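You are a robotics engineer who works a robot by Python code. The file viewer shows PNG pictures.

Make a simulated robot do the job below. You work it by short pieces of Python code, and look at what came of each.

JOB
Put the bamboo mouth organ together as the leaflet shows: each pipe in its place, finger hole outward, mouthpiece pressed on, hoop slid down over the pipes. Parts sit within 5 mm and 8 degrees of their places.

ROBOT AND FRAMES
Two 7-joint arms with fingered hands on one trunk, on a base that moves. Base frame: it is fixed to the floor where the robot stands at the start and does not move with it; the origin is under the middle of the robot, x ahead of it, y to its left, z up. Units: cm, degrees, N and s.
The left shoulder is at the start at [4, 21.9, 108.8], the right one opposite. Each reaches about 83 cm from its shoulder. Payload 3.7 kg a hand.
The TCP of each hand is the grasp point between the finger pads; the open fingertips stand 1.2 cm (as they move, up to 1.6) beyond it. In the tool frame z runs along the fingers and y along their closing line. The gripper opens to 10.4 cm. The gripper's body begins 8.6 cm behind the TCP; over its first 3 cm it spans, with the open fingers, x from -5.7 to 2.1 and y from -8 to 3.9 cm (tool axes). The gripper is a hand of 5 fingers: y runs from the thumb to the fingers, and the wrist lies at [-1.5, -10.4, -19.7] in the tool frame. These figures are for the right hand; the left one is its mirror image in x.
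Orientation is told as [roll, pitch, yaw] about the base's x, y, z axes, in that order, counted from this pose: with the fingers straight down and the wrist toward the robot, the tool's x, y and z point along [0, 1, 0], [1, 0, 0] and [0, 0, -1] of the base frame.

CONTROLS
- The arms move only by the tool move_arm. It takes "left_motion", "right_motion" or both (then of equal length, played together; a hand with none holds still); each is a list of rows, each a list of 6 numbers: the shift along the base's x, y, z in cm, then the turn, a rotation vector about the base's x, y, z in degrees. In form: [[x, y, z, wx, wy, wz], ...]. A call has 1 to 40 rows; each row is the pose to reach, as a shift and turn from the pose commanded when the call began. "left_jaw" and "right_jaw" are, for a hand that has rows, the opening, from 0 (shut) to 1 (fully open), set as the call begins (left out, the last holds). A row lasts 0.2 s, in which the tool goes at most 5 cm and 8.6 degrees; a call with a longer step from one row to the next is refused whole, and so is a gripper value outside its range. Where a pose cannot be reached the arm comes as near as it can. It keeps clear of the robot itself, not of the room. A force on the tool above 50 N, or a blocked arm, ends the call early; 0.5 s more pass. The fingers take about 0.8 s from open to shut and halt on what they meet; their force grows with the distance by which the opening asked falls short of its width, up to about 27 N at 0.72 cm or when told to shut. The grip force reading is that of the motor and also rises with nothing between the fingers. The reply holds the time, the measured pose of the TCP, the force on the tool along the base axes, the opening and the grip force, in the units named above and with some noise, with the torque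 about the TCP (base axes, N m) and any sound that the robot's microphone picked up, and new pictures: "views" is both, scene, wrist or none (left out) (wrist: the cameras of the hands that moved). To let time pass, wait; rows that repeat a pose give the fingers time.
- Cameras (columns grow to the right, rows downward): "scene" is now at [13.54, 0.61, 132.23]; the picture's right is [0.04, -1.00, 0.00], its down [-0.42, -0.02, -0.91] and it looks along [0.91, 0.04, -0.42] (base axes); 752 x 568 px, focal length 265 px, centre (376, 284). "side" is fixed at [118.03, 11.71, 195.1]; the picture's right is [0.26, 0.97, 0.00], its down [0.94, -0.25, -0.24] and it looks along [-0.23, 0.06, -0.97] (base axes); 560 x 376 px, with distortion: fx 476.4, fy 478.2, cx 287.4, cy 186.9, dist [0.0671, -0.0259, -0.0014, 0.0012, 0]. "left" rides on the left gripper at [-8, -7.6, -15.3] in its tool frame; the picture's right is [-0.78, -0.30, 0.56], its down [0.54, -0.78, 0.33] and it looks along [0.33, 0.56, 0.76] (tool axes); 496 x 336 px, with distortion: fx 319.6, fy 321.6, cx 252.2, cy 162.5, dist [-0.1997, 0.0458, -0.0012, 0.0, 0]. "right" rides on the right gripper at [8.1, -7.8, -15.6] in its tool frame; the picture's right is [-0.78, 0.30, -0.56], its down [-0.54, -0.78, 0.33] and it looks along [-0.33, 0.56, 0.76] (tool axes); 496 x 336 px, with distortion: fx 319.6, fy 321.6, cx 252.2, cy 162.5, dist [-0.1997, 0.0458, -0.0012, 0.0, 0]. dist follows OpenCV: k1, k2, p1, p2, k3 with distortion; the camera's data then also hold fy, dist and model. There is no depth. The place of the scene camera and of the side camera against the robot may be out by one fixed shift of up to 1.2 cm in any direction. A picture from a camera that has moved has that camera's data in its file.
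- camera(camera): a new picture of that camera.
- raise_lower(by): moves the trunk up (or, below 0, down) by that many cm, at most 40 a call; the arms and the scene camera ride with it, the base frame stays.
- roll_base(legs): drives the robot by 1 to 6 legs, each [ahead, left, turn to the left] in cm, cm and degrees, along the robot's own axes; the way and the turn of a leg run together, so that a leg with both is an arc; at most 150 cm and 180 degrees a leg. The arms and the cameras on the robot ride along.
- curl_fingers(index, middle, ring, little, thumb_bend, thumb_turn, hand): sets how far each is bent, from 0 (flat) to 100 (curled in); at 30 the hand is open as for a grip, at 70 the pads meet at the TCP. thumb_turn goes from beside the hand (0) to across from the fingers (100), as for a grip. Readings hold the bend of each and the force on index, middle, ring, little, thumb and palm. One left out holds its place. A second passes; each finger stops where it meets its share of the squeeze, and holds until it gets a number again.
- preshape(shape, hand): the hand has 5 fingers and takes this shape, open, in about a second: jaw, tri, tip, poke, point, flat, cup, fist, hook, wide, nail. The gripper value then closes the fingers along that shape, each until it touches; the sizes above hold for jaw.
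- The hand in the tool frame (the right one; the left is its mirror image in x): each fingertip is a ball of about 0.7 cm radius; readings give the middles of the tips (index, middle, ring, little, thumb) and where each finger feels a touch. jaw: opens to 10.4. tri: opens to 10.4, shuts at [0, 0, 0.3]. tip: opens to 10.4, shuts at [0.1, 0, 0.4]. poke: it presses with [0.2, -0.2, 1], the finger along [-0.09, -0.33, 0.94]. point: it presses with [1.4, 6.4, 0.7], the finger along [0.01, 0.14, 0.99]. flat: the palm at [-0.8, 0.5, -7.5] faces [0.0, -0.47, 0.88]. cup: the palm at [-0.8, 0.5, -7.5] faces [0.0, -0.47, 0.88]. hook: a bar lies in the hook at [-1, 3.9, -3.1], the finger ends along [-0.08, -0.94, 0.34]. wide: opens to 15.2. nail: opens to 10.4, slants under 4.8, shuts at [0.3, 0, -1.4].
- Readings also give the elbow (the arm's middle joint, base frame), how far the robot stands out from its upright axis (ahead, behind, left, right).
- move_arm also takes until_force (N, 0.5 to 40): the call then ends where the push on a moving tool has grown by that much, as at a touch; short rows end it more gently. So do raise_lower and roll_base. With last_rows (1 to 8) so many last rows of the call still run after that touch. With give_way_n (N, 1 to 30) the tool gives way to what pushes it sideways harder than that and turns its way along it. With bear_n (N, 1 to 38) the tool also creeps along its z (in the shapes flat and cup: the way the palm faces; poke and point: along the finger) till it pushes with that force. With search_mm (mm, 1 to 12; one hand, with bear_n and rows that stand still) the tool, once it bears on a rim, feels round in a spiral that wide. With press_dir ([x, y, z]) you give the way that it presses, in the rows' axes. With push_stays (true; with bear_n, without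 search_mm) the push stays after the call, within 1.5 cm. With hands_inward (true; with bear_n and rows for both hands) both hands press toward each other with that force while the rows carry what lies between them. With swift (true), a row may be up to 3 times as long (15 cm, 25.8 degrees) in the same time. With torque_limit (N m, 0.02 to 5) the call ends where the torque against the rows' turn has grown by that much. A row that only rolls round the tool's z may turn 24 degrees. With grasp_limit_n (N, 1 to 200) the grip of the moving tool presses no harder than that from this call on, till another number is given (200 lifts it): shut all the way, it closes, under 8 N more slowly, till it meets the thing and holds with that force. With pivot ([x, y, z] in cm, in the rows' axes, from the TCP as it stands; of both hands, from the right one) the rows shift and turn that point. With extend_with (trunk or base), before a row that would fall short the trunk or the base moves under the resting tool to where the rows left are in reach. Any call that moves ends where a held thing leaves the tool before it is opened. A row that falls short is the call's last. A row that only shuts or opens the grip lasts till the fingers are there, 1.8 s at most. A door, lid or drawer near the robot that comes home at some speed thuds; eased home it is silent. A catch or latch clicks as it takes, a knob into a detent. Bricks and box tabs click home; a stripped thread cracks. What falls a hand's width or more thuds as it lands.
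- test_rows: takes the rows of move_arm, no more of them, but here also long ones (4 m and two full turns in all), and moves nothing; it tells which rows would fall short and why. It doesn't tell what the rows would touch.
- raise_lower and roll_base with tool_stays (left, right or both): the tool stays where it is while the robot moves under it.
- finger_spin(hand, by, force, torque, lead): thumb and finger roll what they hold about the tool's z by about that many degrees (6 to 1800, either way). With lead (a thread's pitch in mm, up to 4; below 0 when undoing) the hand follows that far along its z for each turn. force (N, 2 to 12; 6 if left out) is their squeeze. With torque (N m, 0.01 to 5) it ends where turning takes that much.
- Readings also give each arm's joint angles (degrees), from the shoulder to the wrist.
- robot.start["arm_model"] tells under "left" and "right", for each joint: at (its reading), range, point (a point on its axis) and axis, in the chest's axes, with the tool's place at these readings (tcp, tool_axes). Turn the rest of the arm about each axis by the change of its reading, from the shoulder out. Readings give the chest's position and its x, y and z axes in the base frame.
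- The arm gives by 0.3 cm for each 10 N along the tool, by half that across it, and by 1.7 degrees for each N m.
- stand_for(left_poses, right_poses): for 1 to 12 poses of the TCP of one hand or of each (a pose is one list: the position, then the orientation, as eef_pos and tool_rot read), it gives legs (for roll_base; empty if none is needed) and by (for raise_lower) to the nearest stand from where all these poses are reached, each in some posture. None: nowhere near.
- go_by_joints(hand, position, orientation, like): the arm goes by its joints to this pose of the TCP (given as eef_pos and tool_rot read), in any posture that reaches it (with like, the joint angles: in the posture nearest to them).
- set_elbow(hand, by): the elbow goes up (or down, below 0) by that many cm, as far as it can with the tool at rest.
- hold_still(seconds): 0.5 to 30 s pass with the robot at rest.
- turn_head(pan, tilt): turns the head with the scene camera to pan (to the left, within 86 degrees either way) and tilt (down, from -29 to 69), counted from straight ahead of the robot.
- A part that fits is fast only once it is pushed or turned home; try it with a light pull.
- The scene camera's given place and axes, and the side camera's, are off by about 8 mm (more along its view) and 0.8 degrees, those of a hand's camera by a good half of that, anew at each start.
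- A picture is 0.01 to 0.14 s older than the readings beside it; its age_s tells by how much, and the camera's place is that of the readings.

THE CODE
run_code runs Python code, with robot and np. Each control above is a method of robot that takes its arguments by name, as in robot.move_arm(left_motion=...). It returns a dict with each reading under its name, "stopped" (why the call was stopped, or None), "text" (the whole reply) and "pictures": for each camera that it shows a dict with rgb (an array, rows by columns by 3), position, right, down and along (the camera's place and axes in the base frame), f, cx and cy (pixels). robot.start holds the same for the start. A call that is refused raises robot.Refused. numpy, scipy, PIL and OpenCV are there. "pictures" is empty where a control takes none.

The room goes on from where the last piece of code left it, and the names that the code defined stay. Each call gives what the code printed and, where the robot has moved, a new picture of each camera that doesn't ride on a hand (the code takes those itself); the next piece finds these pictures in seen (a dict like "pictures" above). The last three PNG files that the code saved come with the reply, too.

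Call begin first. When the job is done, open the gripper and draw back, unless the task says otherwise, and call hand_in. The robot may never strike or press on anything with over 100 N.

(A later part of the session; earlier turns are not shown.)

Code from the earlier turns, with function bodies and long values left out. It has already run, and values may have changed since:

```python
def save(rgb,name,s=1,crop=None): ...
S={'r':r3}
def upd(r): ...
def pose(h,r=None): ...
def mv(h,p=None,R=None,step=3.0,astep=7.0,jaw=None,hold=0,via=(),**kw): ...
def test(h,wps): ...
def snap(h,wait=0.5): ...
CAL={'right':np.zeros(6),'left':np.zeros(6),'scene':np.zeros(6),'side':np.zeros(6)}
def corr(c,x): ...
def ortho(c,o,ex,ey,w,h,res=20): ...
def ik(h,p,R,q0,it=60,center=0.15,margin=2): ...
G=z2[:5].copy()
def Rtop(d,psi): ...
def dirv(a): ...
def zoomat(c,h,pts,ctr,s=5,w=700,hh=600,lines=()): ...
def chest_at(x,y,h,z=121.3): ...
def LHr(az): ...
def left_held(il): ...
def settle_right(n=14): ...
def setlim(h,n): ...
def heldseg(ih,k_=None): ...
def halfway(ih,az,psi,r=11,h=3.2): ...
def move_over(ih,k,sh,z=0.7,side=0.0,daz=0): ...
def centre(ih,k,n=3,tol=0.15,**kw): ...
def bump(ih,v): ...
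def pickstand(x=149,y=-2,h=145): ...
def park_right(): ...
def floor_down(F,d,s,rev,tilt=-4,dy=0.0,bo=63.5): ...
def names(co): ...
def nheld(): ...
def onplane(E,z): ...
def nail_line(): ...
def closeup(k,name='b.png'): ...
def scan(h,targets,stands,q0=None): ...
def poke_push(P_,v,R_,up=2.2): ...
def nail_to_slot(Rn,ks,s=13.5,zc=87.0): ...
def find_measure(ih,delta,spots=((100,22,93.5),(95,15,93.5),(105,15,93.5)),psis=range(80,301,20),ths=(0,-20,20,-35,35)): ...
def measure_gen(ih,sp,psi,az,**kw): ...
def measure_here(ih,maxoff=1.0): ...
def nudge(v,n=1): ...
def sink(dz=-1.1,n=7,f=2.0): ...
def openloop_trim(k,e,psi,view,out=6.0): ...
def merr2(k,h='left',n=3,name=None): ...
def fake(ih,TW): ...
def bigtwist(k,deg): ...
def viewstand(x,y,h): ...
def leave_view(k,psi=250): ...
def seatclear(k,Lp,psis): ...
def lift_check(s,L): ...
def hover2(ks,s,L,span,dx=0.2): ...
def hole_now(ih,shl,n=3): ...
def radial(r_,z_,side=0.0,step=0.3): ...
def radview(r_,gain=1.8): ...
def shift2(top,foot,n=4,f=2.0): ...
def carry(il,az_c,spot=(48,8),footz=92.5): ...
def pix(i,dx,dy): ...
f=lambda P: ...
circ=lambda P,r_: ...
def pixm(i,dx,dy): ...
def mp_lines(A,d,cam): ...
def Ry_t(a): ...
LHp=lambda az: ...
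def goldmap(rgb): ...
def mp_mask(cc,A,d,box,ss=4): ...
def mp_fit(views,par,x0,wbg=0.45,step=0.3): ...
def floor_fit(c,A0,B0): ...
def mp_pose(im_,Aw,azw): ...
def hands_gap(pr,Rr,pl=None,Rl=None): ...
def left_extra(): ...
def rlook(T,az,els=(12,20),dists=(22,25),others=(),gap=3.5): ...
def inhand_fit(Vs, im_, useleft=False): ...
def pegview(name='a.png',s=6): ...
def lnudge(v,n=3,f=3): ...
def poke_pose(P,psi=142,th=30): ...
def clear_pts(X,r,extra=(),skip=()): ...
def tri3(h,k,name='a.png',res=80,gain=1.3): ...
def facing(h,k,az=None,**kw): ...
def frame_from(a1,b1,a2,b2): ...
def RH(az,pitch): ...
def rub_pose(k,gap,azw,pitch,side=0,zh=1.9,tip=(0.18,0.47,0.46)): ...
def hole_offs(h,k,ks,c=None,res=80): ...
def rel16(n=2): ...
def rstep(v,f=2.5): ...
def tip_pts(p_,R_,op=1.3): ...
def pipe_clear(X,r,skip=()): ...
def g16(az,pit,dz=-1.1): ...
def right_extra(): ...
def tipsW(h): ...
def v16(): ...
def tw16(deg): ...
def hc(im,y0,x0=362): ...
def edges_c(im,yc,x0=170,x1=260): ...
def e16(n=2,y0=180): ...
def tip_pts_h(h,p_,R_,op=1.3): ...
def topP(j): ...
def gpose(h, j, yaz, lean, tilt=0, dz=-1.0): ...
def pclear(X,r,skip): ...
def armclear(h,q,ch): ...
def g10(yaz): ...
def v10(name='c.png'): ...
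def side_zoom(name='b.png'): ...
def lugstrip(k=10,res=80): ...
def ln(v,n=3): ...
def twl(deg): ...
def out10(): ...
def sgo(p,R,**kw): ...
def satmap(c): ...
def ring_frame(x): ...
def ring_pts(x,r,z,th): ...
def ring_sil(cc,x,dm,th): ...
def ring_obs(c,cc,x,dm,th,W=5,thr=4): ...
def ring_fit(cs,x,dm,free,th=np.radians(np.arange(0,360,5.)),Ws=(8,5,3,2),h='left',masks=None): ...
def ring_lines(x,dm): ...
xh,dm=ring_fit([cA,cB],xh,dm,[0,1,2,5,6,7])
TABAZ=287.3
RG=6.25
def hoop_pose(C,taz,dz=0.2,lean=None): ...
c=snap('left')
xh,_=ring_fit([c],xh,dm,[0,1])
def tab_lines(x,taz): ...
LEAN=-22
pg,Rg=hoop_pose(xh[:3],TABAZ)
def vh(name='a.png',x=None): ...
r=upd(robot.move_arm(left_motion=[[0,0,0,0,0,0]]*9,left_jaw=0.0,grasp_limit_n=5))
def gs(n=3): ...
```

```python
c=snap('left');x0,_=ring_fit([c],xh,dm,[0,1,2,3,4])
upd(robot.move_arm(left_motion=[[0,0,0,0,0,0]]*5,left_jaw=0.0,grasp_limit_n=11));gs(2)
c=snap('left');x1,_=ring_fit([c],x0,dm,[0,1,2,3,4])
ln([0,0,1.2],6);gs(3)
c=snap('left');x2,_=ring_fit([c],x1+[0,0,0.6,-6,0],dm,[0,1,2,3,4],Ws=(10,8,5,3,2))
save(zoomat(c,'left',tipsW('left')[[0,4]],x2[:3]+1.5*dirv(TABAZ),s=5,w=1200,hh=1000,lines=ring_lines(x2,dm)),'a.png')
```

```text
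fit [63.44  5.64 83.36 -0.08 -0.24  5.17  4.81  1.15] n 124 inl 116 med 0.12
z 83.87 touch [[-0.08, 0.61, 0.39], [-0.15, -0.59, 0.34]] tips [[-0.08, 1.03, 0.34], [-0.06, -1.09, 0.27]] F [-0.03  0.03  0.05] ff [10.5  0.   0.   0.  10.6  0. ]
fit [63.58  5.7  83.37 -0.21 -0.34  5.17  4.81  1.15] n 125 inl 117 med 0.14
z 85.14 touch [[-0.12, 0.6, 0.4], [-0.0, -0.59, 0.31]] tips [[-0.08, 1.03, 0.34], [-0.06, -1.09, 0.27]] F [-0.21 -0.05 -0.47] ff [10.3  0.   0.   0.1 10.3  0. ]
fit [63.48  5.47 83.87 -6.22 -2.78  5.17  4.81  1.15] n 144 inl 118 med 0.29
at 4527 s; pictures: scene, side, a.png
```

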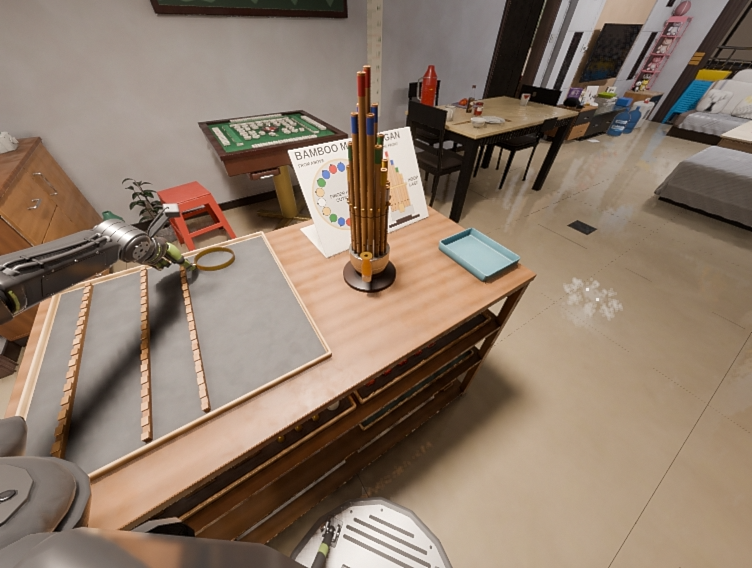

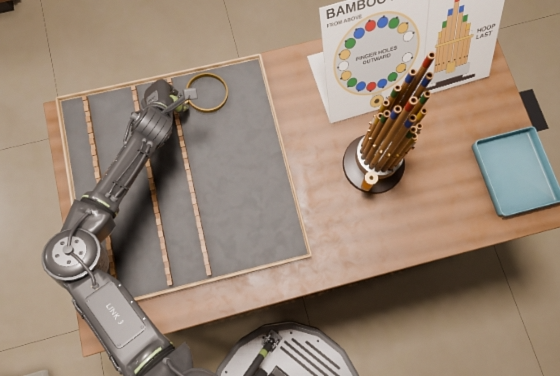

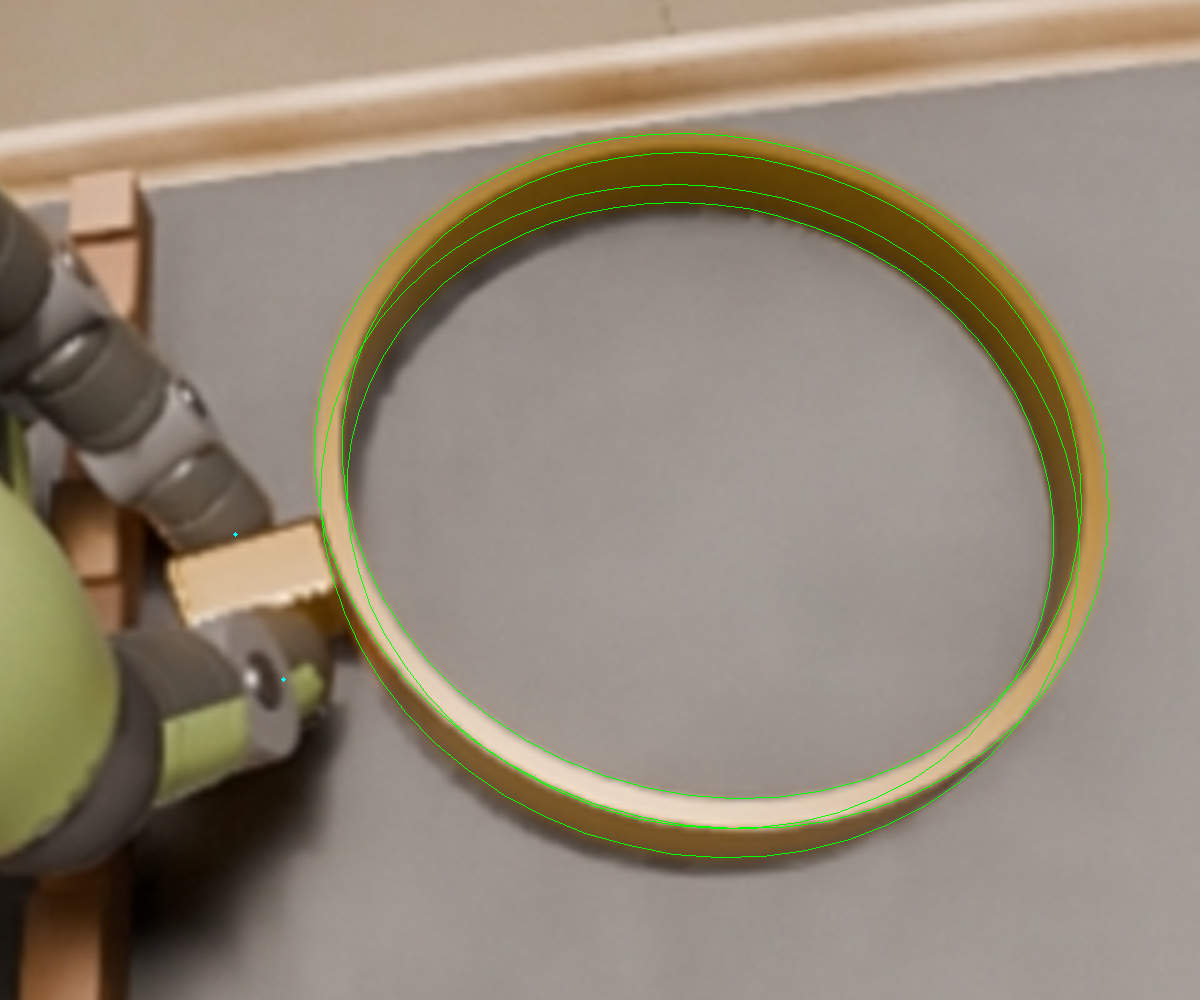

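```python
ln([0,0,-1.2],6);gs(2)
c=snap('left');x1,_=ring_fit([c],x0,dm,[0,1,2,3,4])
upd(robot.move_arm(left_motion=[[0,0,0,0,0,0]]*5,left_jaw=0.0,grasp_limit_n=26));gs(4)
ln([0,0,0.8],4)
for i in range(3):
    c=snap('left');x2,_=ring_fit([c],x1+[0,0,0.5,-3,0],dm,[0,1,2,3,4],Ws=(10,8,5,3,2))
gs(4)
save(zoomat(c,'left',tipsW('left')[[0,4]],x2[:3]+1.5*dirv(TABAZ),s=5,w=1200,hh=1000,lines=ring_lines(x2,dm)),'a.png')
```

```text
z 83.79 touch [[-0.14, 0.63, 0.4], [-0.02, -0.6, 0.3]] tips [[-0.08, 1.03, 0.34], [-0.06, -1.09, 0.27]] F [ 0.2   0.16 -0.47] ff [10.4  0.   0.   0.  10.4  0. ]
fit [63.37  5.56 83.32 -0.35 -0.34  5.17  4.81  1.15] n 124 inl 117 med 0.14
z 83.9 touch [[-0.11, 0.67, 0.38], [0.02, -0.49, 0.3]] tips [[-0.05, 0.98, 0.33], [-0.02, -1.05, 0.32]] F [-0.1  -0.14 -0.44] ff [24.2  0.   0.   0.  24.2  0. ]
fit [63.47  5.39 83.68 -4.14 -2.59  5.17  4.81  1.15] n 140 inl 122 med 0.26
fit [63.47  5.39 83.68 -4.02 -2.46  5.17  4.81  1.15] n 138 inl 121 med 0.27
fit [63.48  5.39 83.68 -4.07 -2.53  5.17  4.81  1.15] n 139 inl 122 med 0.26
z 84.76 touch [[-0.1, 0.69, 0.29], [-0.02, -0.46, 0.28]] tips [[-0.05, 0.98, 0.33], [-0.02, -1.05, 0.32]] F [-0.08  0.04 -0.57] ff [24.1  0.   0.   0.  24.1  0. ]
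at 4538 s; pictures: scene, side, a.png
```

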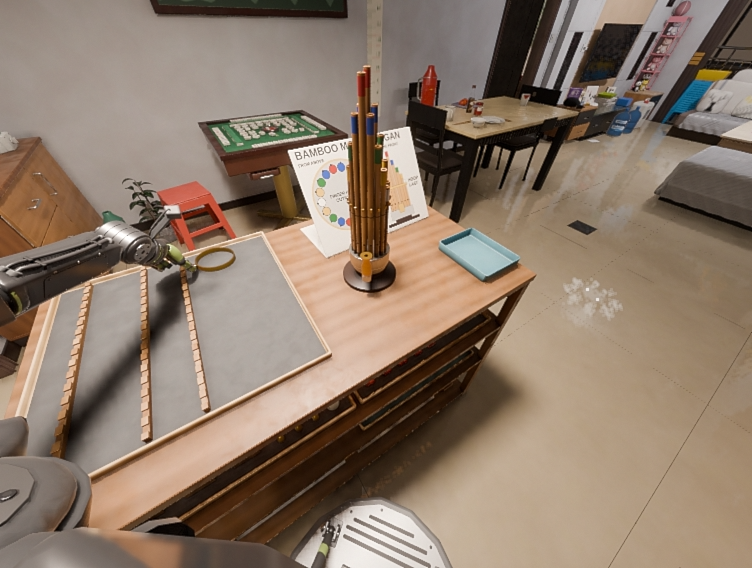

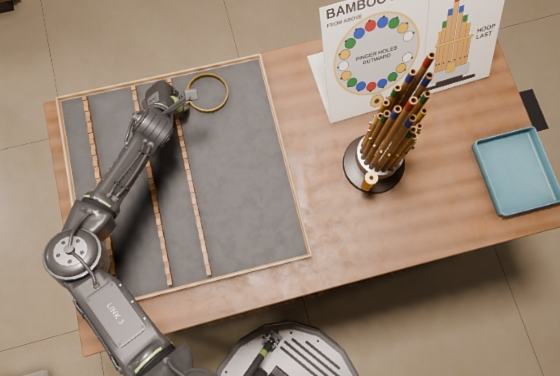

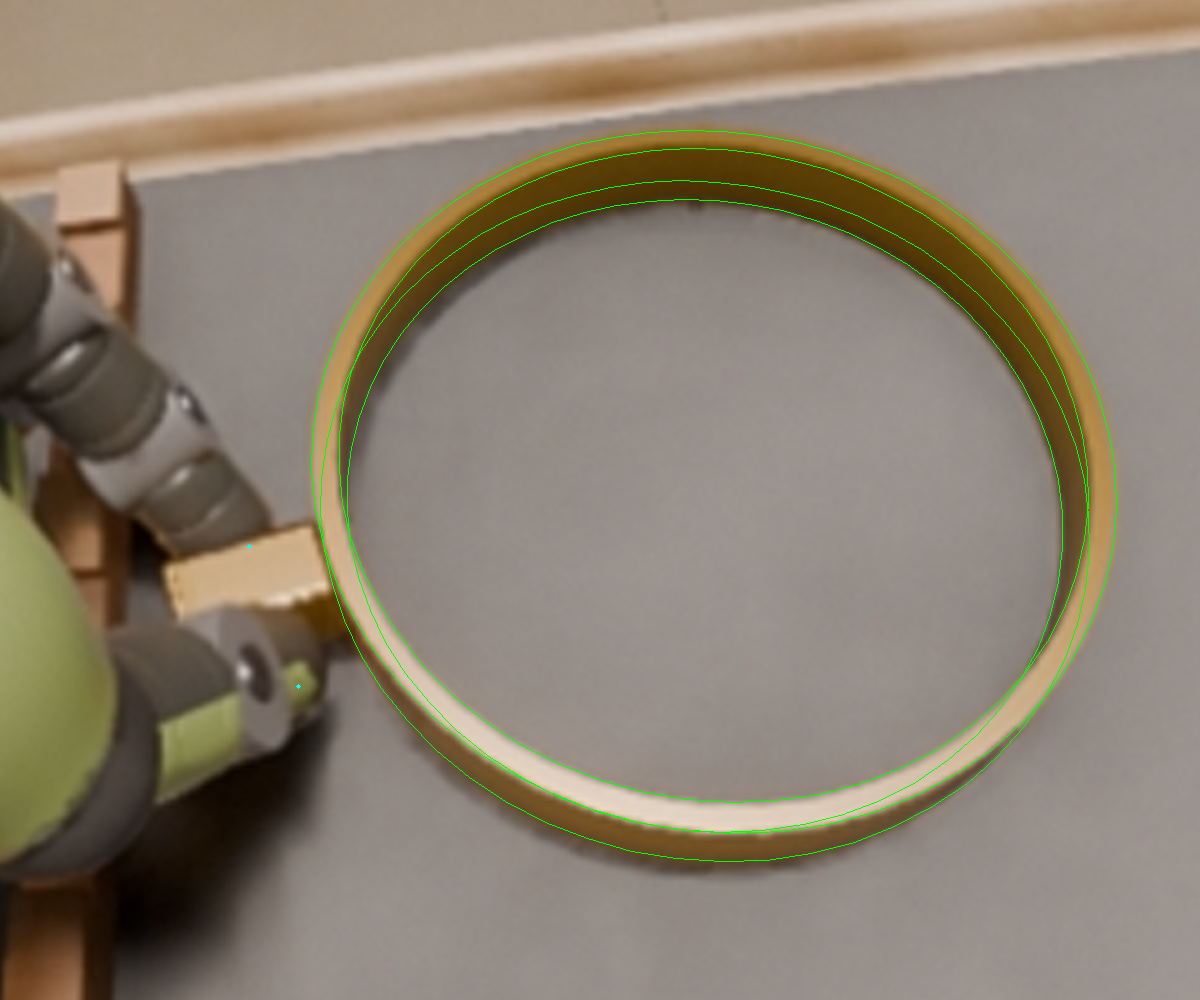

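```python
ln([0,0,-0.82],4);gs(1)
upd(robot.move_arm(left_motion=[[0,0,0,0,0,0]]*3,left_jaw=0.0,grasp_limit_n=6));gs(1)
print(S['r']['left_bend'])
upd(robot.preshape(shape='tip',hand='right'))
r=upd(robot.move_arm(right_motion=[[0,0,0,0,0,0]]*6,right_jaw=0.08));print(r['right_bend'],r['right_fingertips'])
MT={}
for m in (90,86,82,79,76,73,70,66):
    r=upd(robot.curl_fingers(middle=m,hand='right'));T=[r['right_fingertips']]
    r=upd(robot.hold_still(seconds=0.5));T.append(r['right_fingertips']);T=np.mean(T,0);MT[m]=T[1]
    print(m,r['right_bend'],T[[0,1,4]].round(2).tolist(),r['right_finger forces'])
```

```text
z 83.99 touch [[-0.08, 0.78, 0.41], [0.01, -0.57, 0.28]] tips [[-0.05, 0.98, 0.33], [-0.02, -1.05, 0.32]] F [ 0.01  0.05 -0.18] ff [24.2  0.   0.   0.  24.2  0. ]
z 84.0 touch [[-0.08, 0.62, 0.38], [-0.12, -0.57, 0.31]] tips [[-0.11, 1.14, 0.41], [-0.1, -1.17, 0.31]] F [ 0.13 -0.26 -0.71] ff [6.1 0.  0.1 0.1 6.  0.1]
[66.0, 100.0, 100.0, 100.0, 68.0, 100.0]
[65.0, 93.0, 95.0, 96.0, 67.0, 100.0] [[0.09, 1.11, 0.4], [-0.89, -0.46, -4.66], [-2.51, -0.7, -5.44], [-3.55, -0.84, -6.2], [0.02, -1.21, 0.32]]
90 [66.0, 93.0, 95.0, 96.0, 66.0, 100.0] [[0.11, 0.96, 0.42], [-0.87, -0.99, -4.56], [0.02, -1.21, 0.32]] [0.0, 0.0, 0.0, 0.0, 0.0, 0.0]
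86 [65.0, 90.0, 95.0, 96.0, 66.0, 100.0] [[0.06, 1.14, 0.42], [-0.92, -1.12, -4.08], [0.02, -1.21, 0.32]] [0.0, 0.1, 0.0, 0.0, 0.1, 0.0]
82 [65.0, 87.0, 95.0, 96.0, 66.0, 100.0] [[0.06, 1.14, 0.42], [-0.91, -1.11, -3.47], [0.02, -1.21, 0.32]] [0.0, 0.1, 0.1, 0.0, 0.0, 0.1]
79 [65.0, 85.0, 95.0, 96.0, 66.0, 100.0] [[0.06, 1.14, 0.42], [-0.92, -0.98, -2.98], [0.02, -1.21, 0.32]] [0.0, 0.0, 0.0, 0.0, 0.1, 0.1]
76 [65.0, 83.0, 95.0, 96.0, 66.0, 100.0] [[0.06, 1.14, 0.42], [-0.92, -0.95, -2.41], [0.02, -1.25, 0.29]] [0.1, 0.1, 0.0, 0.0, 0.0, 0.0]
73 [65.0, 80.0, 95.0, 96.0, 67.0, 100.0] [[0.06, 1.14, 0.42], [-0.9, -0.62, -1.71], [-0.02, -1.19, 0.35]] [0.0, 0.0, 0.0, 0.0, 0.1, 0.1]
70 [66.0, 78.0, 95.0, 96.0, 67.0, 100.0] [[0.24, 1.02, 0.45], [-1.01, -0.47, -1.42], [-0.02, -1.19, 0.35]] [0.0, 0.0, 0.1, 0.0, 0.0, 0.0]
66 [65.0, 75.0, 95.0, 96.0, 67.0, 100.0] [[0.14, 1.14, 0.46], [-1.0, 0.21, -0.96], [-0.02, -1.19, 0.35]] [0.1, 0.0, 0.1, 0.1, 0.0, 0.0]
at 4559 s; pictures: scene, side
```

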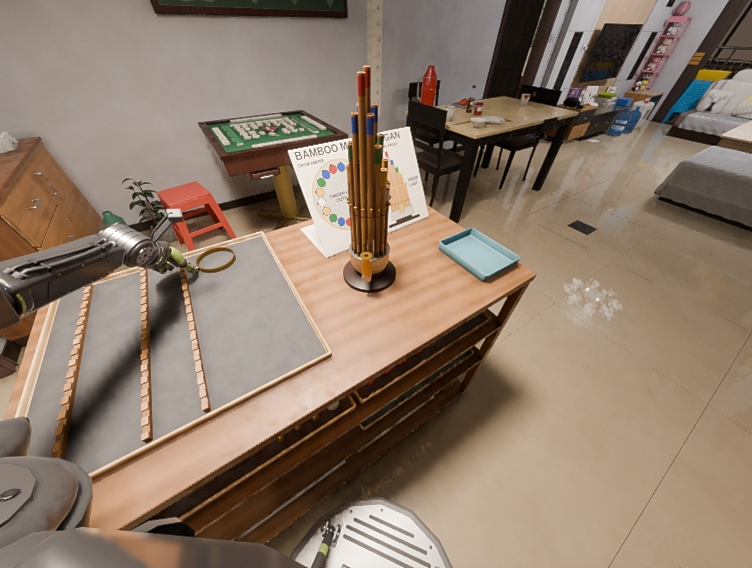

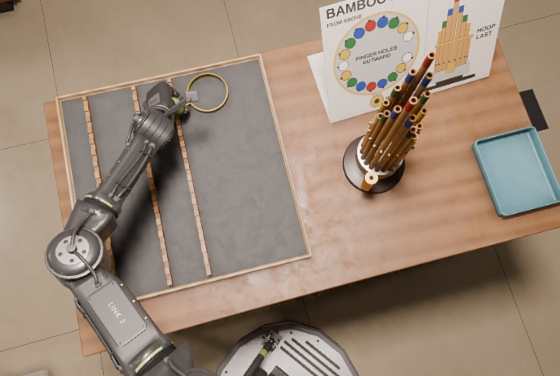

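```python
for m in (63,60,66,68):
    r=upd(robot.curl_fingers(middle=m,hand='right'));T=[r['right_fingertips']]
    r=upd(robot.hold_still(seconds=0.5));T.append(r['right_fingertips']);T=np.mean(T,0)
    print(m,r['right_bend'],T[[0,1,4]].round(2).tolist(),r['right_finger forces'])
upd(robot.move_arm(left_motion=[[0,0,0,0,0,0]]*5,left_jaw=0.19))
c=snap('left');xh,_=ring_fit([c],x0,dm,[0,1,2]);cc=corr(c,CAL['left'])
save(ortho(cc,[xh[0]-2,xh[1]-9,xh[2]+0.575],[0,1,0],[1,0,0],6,6,130),'b.png')
print(pose('left')[0],tipsW('left')[[0,4]]-xh[:3],S['r']['left_opening'])
```

```text
63 [65.0, 71.0, 95.0, 96.0, 66.0, 100.0] [[0.12, 1.1, 0.41], [-1.02, 1.02, -0.28], [-0.02, -1.19, 0.35]] [0.0, 0.0, 0.0, 0.0, 0.0, 0.1]
60 [65.0, 60.0, 95.0, 96.0, 66.0, 100.0] [[0.17, 1.13, 0.47], [-1.12, 1.94, 0.34], [-0.02, -1.19, 0.35]] [0.1, 0.1, 0.1, 0.0, 0.0, 0.0]
66 [66.0, 63.0, 95.0, 96.0, 66.0, 100.0] [[0.07, 1.05, 0.4], [-1.12, 1.62, 0.42], [-0.02, -1.19, 0.35]] [0.1, 0.0, 0.0, 0.0, 0.1, 0.0]
68 [66.0, 67.0, 95.0, 96.0, 66.0, 100.0] [[0.06, 1.06, 0.39], [-1.09, 1.08, 0.42], [-0.02, -1.19, 0.35]] [0.0, 0.0, 0.0, 0.1, 0.1, 0.1]
fit [63.25  5.41 83.39 -0.08 -0.24  5.17  4.81  1.15] n 126 inl 115 med 0.11
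[65.24 -0.42 84.01] [[ 0.38 -6.15  0.19]
 [ 3.74 -5.25  0.31]] 1.87
at 4568 s; pictures: scene, side, b.png
```

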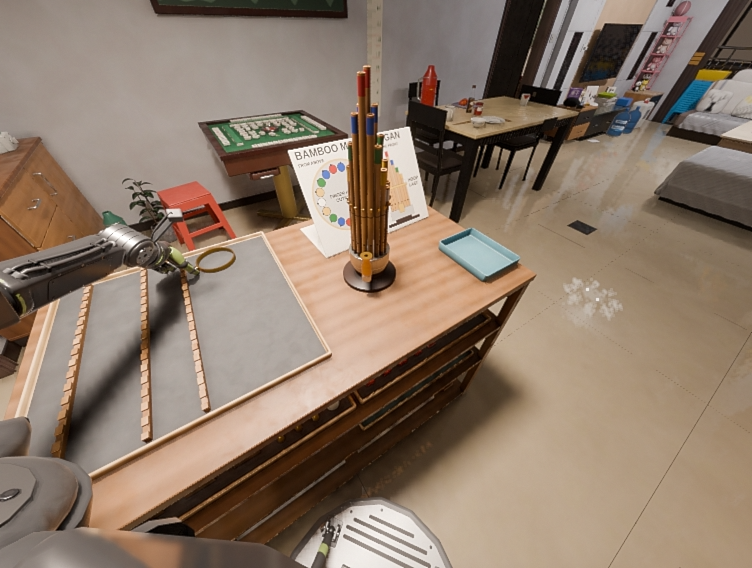

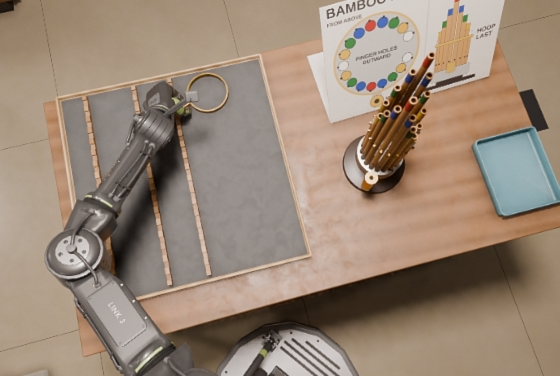

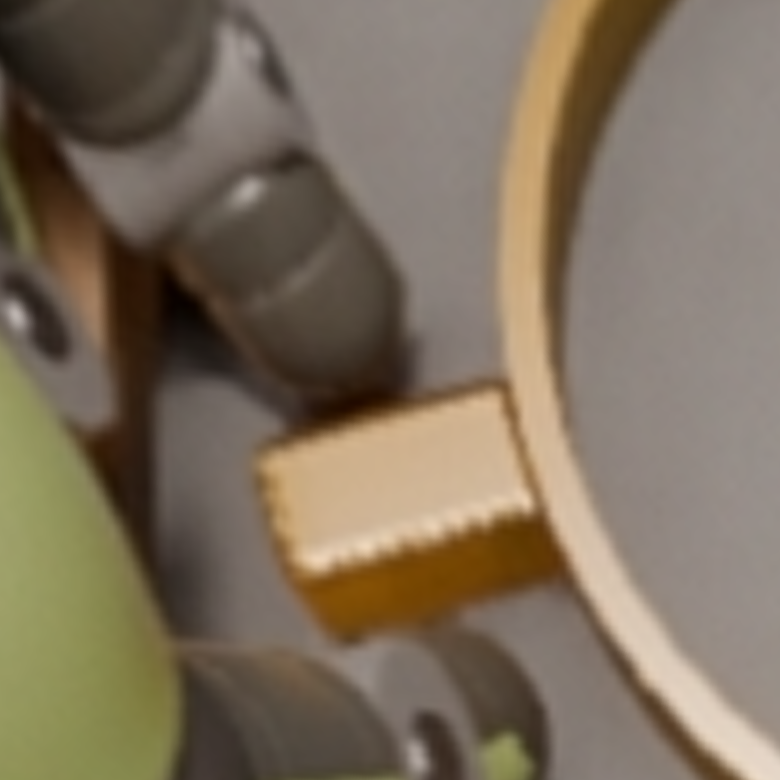

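```python
TABAZ=286.1
r=ln(-0.38*dirv(TABAZ)+[0,0,-0.06],4);print(r['stopped'],r['left_finger forces'])
r=upd(robot.move_arm(left_motion=[[0,0,0,0,0,0]]*8,left_jaw=0.0,grasp_limit_n=6));gs(2)
upd(robot.move_arm(left_motion=[[0,0,0,0,0,0]]*4,left_jaw=0.0,grasp_limit_n=18));gs(2)
c=snap('left');xh,_=ring_fit([c],xh,dm,[0,1,2,3,4]);i0=zoomat(c,'left',[],xh[:3]+6*dirv(TABAZ),s=6,w=650,hh=650)
def cm(m):
    r=upd(robot.curl_fingers(middle=m,hand='left'));T=[r['left_fingertips']]
    r=upd(robot.hold_still(seconds=0.5));T.append(r['left_fingertips']);T=np.mean(T,0)
    print(m,r['left_bend'],T[[0,1,4]].round(2).tolist(),r['left_finger forces'],(r.get('left_touch') or [0,0])[1]);return T[1],r['left_finger forces'][1]
for m in (90,86,82,79,76):
    t_,f_=cm(m)
    if f_>0.5 or t_[2]>-2.0: break
c=snap('left');save(np.hstack([i0,zoomat(c,'left',[],xh[:3]+6*dirv(TABAZ),s=6,w=650,hh=650)]),'a.png')
```

```text
None [0.0, 0.0, 0.1, 0.1, 0.1, 0.1]
z 83.77 touch [[-0.11, 0.62, 0.38], [-0.01, -0.59, 0.34]] tips [[-0.12, 1.1, 0.45], [0.08, -1.23, 0.32]] F [-0.1   0.19  0.1 ] ff [6. 0. 0. 0. 6. 0.]
z 83.78 touch [[-0.12, 0.55, 0.43], [0.06, -0.64, 0.28]] tips [[-0.13, 0.97, 0.39], [0.09, -1.0, 0.31]] F [ 0.01 -0.04  0.35] ff [17.8  0.   0.1  0.  17.7  0. ]
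fit [63.3   5.5  83.35 -0.33 -0.43  5.17  4.81  1.15] n 125 inl 115 med 0.11
90 [67.0, 96.0, 100.0, 100.0, 67.0, 100.0] [[-0.13, 0.97, 0.39], [0.88, -0.65, -5.28], [0.09, -1.0, 0.31]] [17.5, 0.1, 0.0, 0.1, 17.6, 0.1] None
86 [67.0, 92.0, 100.0, 100.0, 67.0, 100.0] [[-0.13, 0.97, 0.39], [0.9, -0.89, -4.44], [0.09, -1.0, 0.31]] [17.6, 0.0, 0.1, 0.0, 17.5, 0.0] None
82 [67.0, 88.0, 100.0, 100.0, 67.0, 100.0] [[-0.13, 0.97, 0.39], [0.88, -1.04, -3.57], [0.09, -1.0, 0.31]] [17.5, 0.1, 0.1, 0.0, 17.4, 0.0] None
79 [67.0, 85.0, 100.0, 100.0, 67.0, 100.0] [[-0.13, 0.97, 0.39], [0.93, -1.14, -3.03], [0.09, -1.0, 0.31]] [17.2, 0.0, 0.1, 0.0, 17.3, 0.0] None
76 [67.0, 84.0, 100.0, 100.0, 67.0, 100.0] [[-0.13, 0.97, 0.39], [0.94, -0.95, -2.7], [-0.06, -1.04, 0.29]] [17.1, 0.0, 0.0, 0.1, 17.2, 0.0] None
at 4582 s; pictures: scene, side, a.png
```

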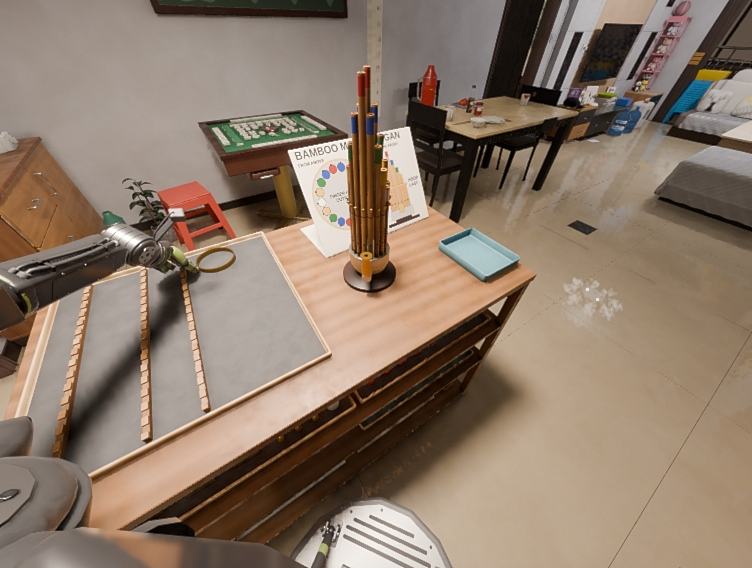

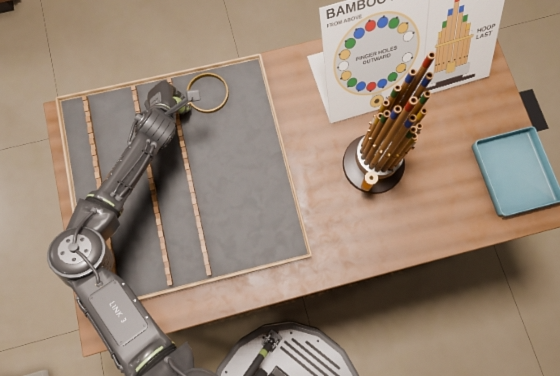

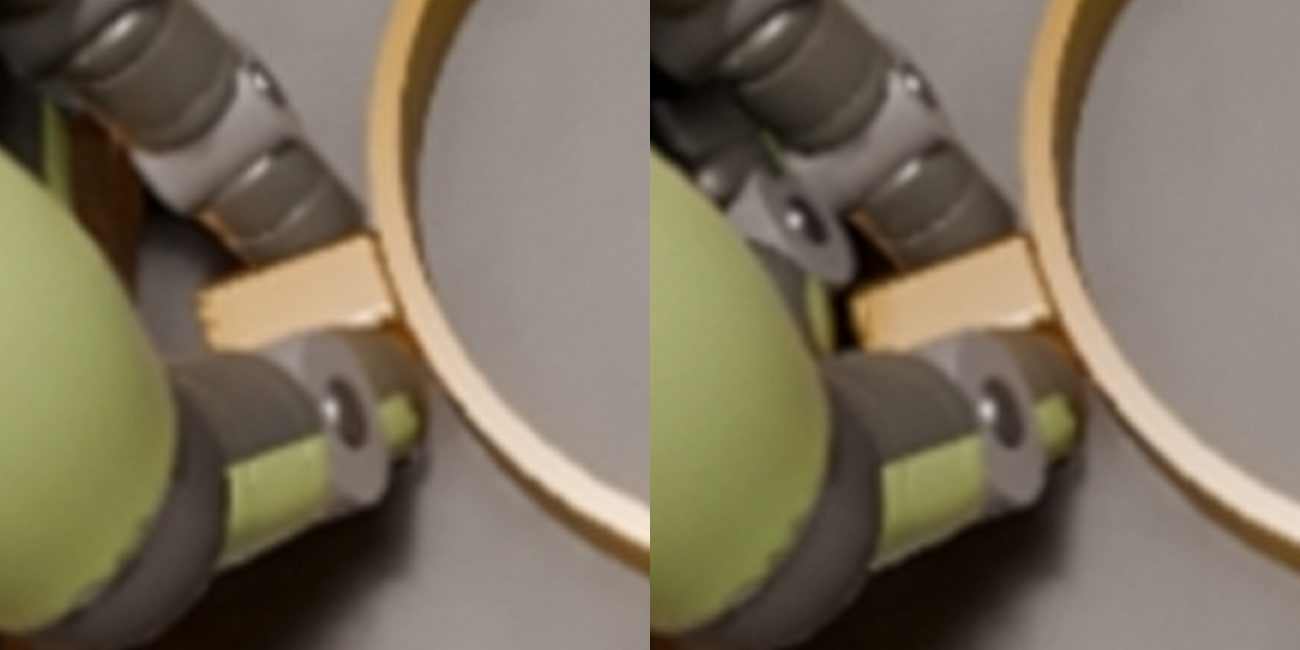

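```python
for m in (73,71,69,68,67,66,65,64):
    t_,f_=cm(m)
    if f_>0.4 or t_[2]>-0.95 or t_[1]>0.15: break
c=snap('left');save(np.hstack([i0,zoomat(c,'left',[tipsW('left')[1]],xh[:3]+6*dirv(TABAZ),s=6,w=650,hh=650)]),'a.png');gs(1)
```

```text
73 [67.0, 80.0, 100.0, 100.0, 68.0, 100.0] [[-0.13, 0.97, 0.39], [0.94, -0.71, -1.84], [0.0, -1.04, 0.29]] [16.9, 0.1, 0.0, 0.0, 17.1, 0.0] None
71 [68.0, 77.0, 100.0, 100.0, 67.0, 100.0] [[-0.11, 0.89, 0.34], [1.0, -0.42, -1.16], [0.01, -1.14, 0.34]] [17.9, 8.5, 0.0, 0.0, 16.2, 0.0] [1.0, -0.22, -0.37]
z 83.88 touch [[-0.05, 0.62, 0.39], [-0.04, -0.7, 0.3]] tips [[-0.11, 0.89, 0.34], [-0.01, -1.08, 0.4]] F [0.29 1.54 1.86] ff [17.6  9.2  0.1  0.  16.4  0. ]
at 4587 s; pictures: scene, side, a.png
```

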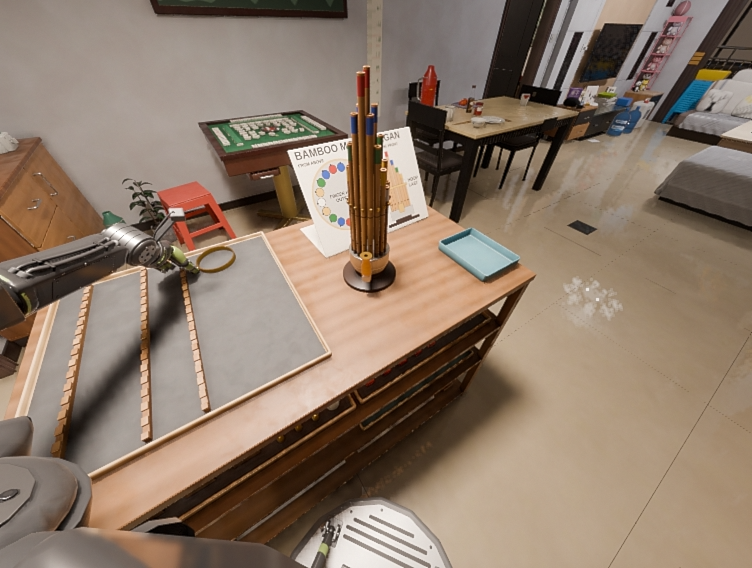

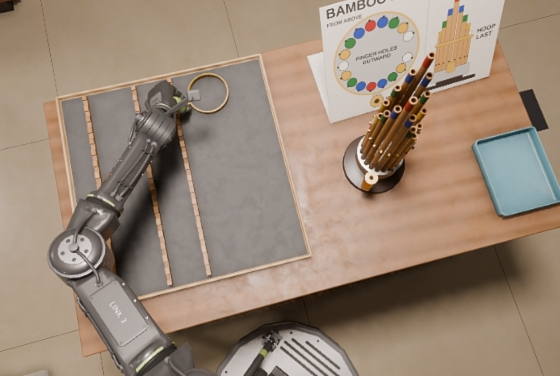

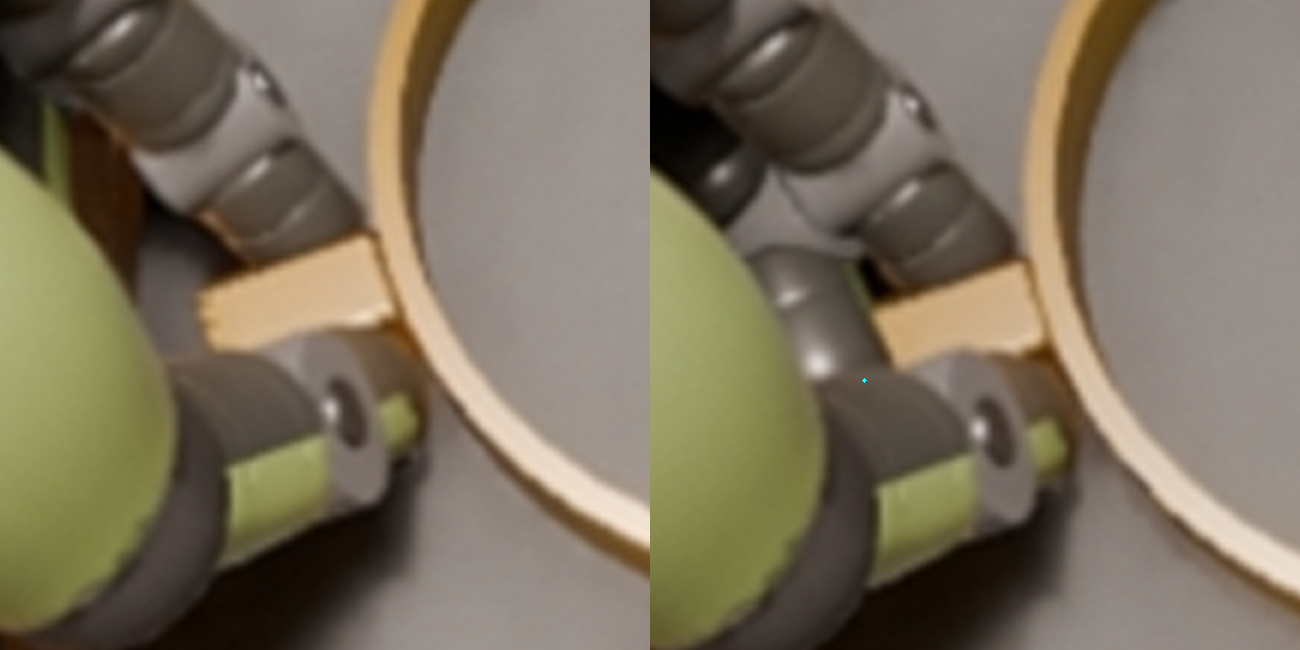

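```python
def hfit(x,Ws=(12,8,5,3,2),name='a.png'):
    c=snap('left');S['c']=c;x,_=ring_fit([c],x,dm,[0,1,2,3,4],Ws=Ws)
    if name: save(zoomat(c,'left',tipsW('left')[[0,1,4]],x[:3]+1.0*dirv(TABAZ),s=4,w=1100,hh=900,lines=ring_lines(x,dm)),name)
    return x
x1=hfit(xh+[0,0,0.3,3,0],name='b.png')
ln([0,0,1.5],8);gs(3);print(S['r']['left_touch'],S['r']['left_fingertips'])
x2=hfit(x1+[0,0,1.3,0,0])
x2=hfit(x2,name=None)
```

```text
fit [63.9   5.6  83.67  2.12  0.42  5.17  4.81  1.15] n 117 inl 96 med 0.23
z 85.4 touch [[-0.1, 0.58, 0.37], [-0.0, -0.6, 0.27]] tips [[-0.11, 0.89, 0.34], [0.11, -1.1, 0.32]] F [ 0.03  0.01 -0.62] ff [17.4  5.7  0.1  0.  16.1  0. ]
[[-0.11, 0.58, 0.39], [1.07, -0.01, -0.31], None, None, [0.02, -0.59, 0.26]] [[-0.11, 0.89, 0.34], [0.97, -0.23, -0.95], [2.57, -0.28, -6.44], [3.69, -0.53, -6.97], [0.11, -1.1, 0.32]]
fit [63.95  5.61 85.52  5.52  1.46  5.17  4.81  1.15] n 116 inl 94 med 0.25
fit [63.95  5.61 85.52  5.66  1.48  5.17  4.81  1.15] n 116 inl 97 med 0.23
at 4592 s; pictures: scene, side, b.png, a.png
```

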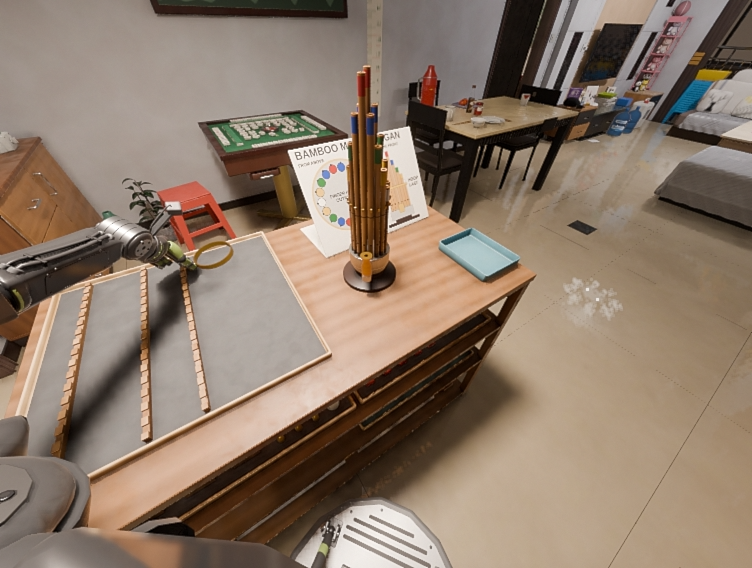

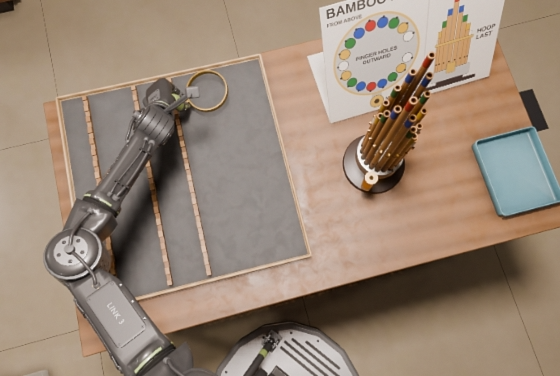

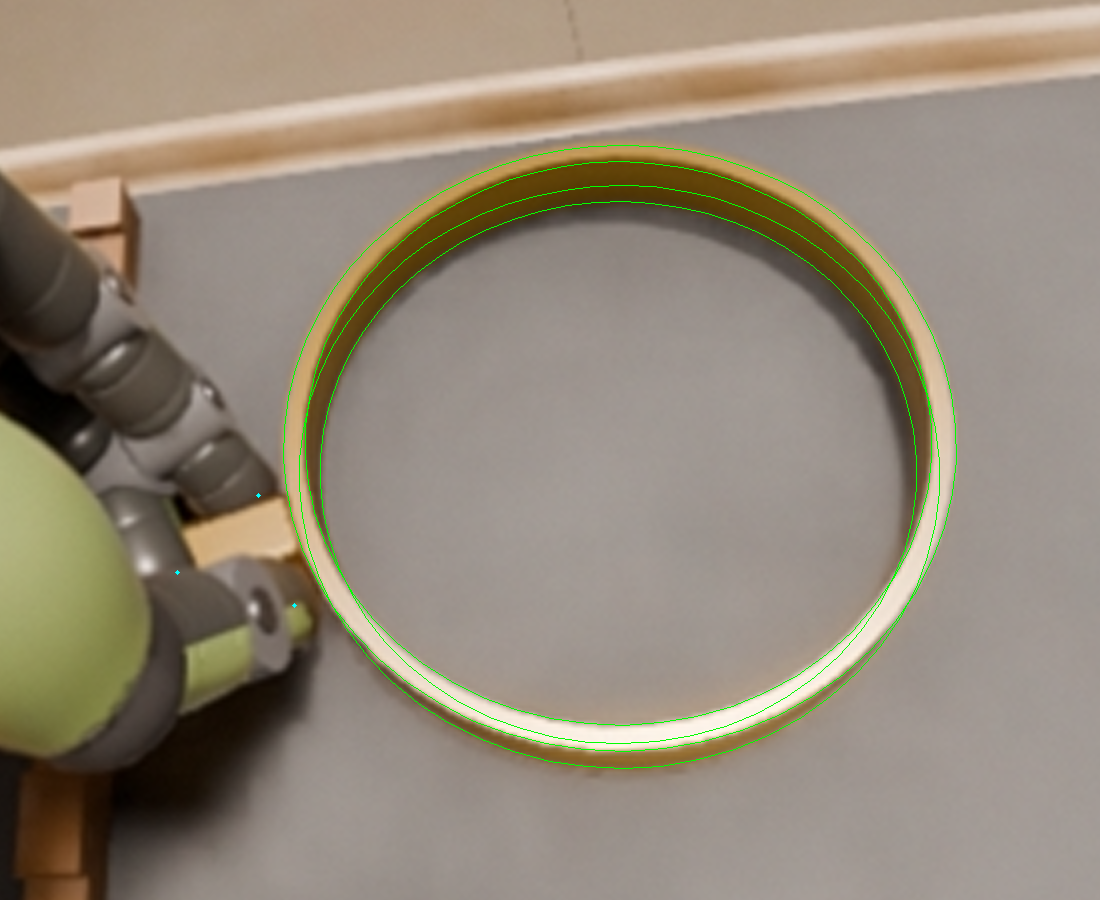

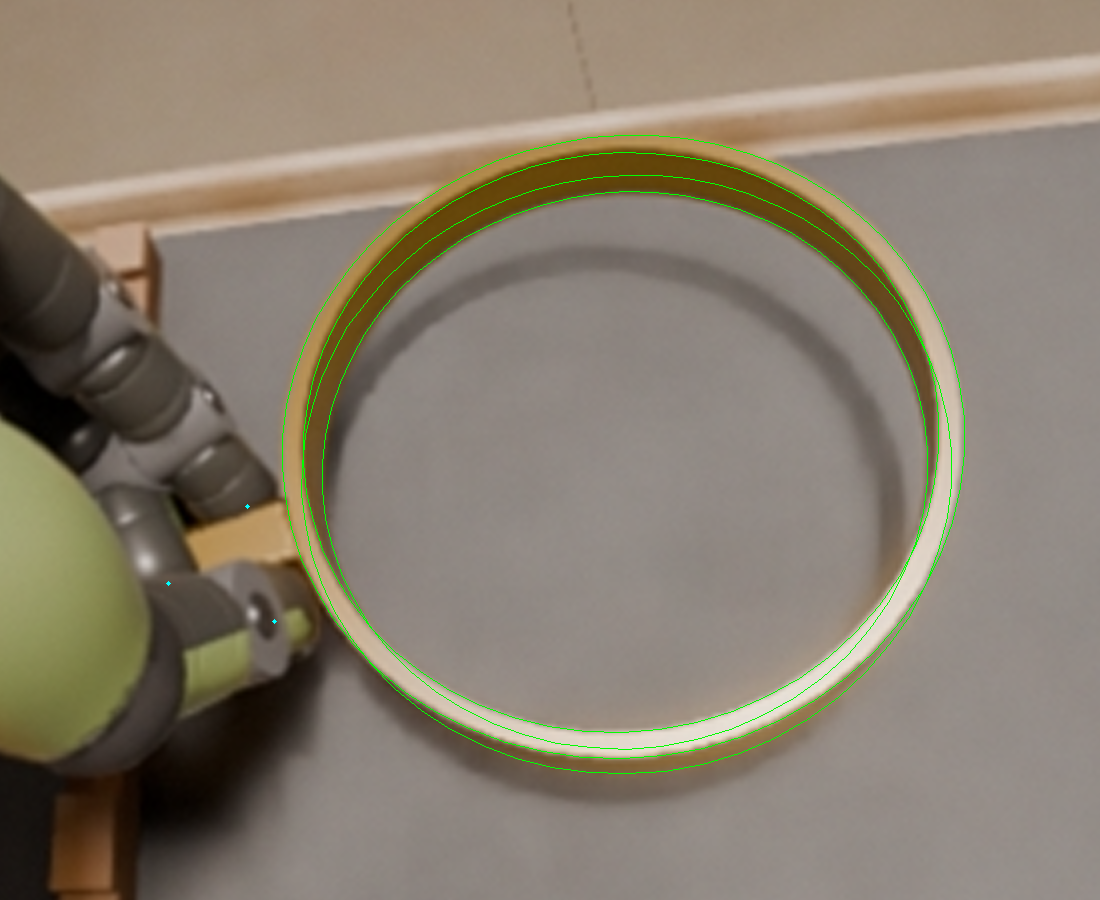

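```python
def to_tool(x,c):
    p,R=c['tcp'];C,Rr=ring_frame(x);return R.T@(C-p),R.T@Rr[:,2]
def from_tool(Ct,nt,pR):
    p,R=pR;n=R@nt;w=np.cross([0,0,1.],n);w=w/ (np.linalg.norm(w)+1e-12)*np.degrees(np.arccos(np.clip(n[2],-1,1)));return np.r_[p+R@Ct,w[:2]]
IH=dict(zip(('C','n'),to_tool(x2,S['c'])))
def inh(name=None,upd_=True,Ws=(5,3,2)):
    c=snap('left');S['c']=c;import io,contextlib
    with contextlib.redirect_stdout(io.StringIO()) as o: x,_=ring_fit([c],from_tool(IH['C'],IH['n'],c['tcp']),dm,[0,1,2,3,4],Ws=Ws)
    Ct,nt=to_tool(x,c);r=S['r'];print('t',r['t'],'C',Ct.round(2),'n',nt.round(3),'lean %.1f'%np.degrees(np.arctan2(-nt[0],-nt[2])),'world',x.round(2),o.getvalue().split(']')[-1].strip(),np.array(r['left_finger forces'])[[0,1,4]])
    if upd_: IH.update(C=Ct,n=nt)
    if name: save(zoomat(c,'left',[],x[:3],s=4,w=1100,hh=900,lines=ring_lines(x,dm)),name)
    return x
inh();upd(robot.hold_still(seconds=15));inh();upd(robot.hold_still(seconds=15));inh()
rows=[]
for i in range(2): rows+=[[0,0,1.2,0,0,0],[0,0,1.2,0,0,0],[0,0,0,0,0,0],[0,0,0,0,0,0]]
rows+=[[1.2,0,0,0,0,0],[1.2,0,0,0,0,0],[0,0,0,0,0,0],[0,0,0,0,0,0]]
r=upd(robot.move_arm(left_motion=rows));print(r['stopped']);inh('a.png');gs(2)
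```

```text
t 4592.2 C [-5.59 -0.46  2.1 ] n [-0.28  0.01 -0.96] lean 16.1 world [63.95  5.61 85.52  5.48  1.42] n 119 inl 94 med 0.25 [17.4  5.8 16.1]
t 4607.7 C [-5.58 -0.45  2.11] n [-0.28  0.01 -0.96] lean 16.0 world [63.95  5.61 85.51  5.64  1.48] n 118 inl 96 med 0.28 [17.4  5.8 16.1]
t 4623.2 C [-5.58 -0.46  2.09] n [-0.28  0.01 -0.96] lean 16.0 world [63.96  5.61 85.53  5.66  1.34] n 119 inl 94 med 0.24 [17.4  5.8 16.1]
None
t 4626.2 C [-5.71 -0.45  2.09] n [-0.27  0.01 -0.96] lean 15.9 world [63.71  5.67 85.64  5.68  1.23] n 120 inl 102 med 0.24 [17.3  5.8 16.1]
z 85.46 touch [[-0.08, 0.6, 0.44], [0.06, -0.59, 0.32]] tips [[-0.11, 0.89, 0.34], [0.11, -1.1, 0.32]] F [-0.32  0.04 -0.84] ff [17.4  5.6  0.   0.  16.   0. ]
at 4627 s; pictures: scene, side, a.png
```

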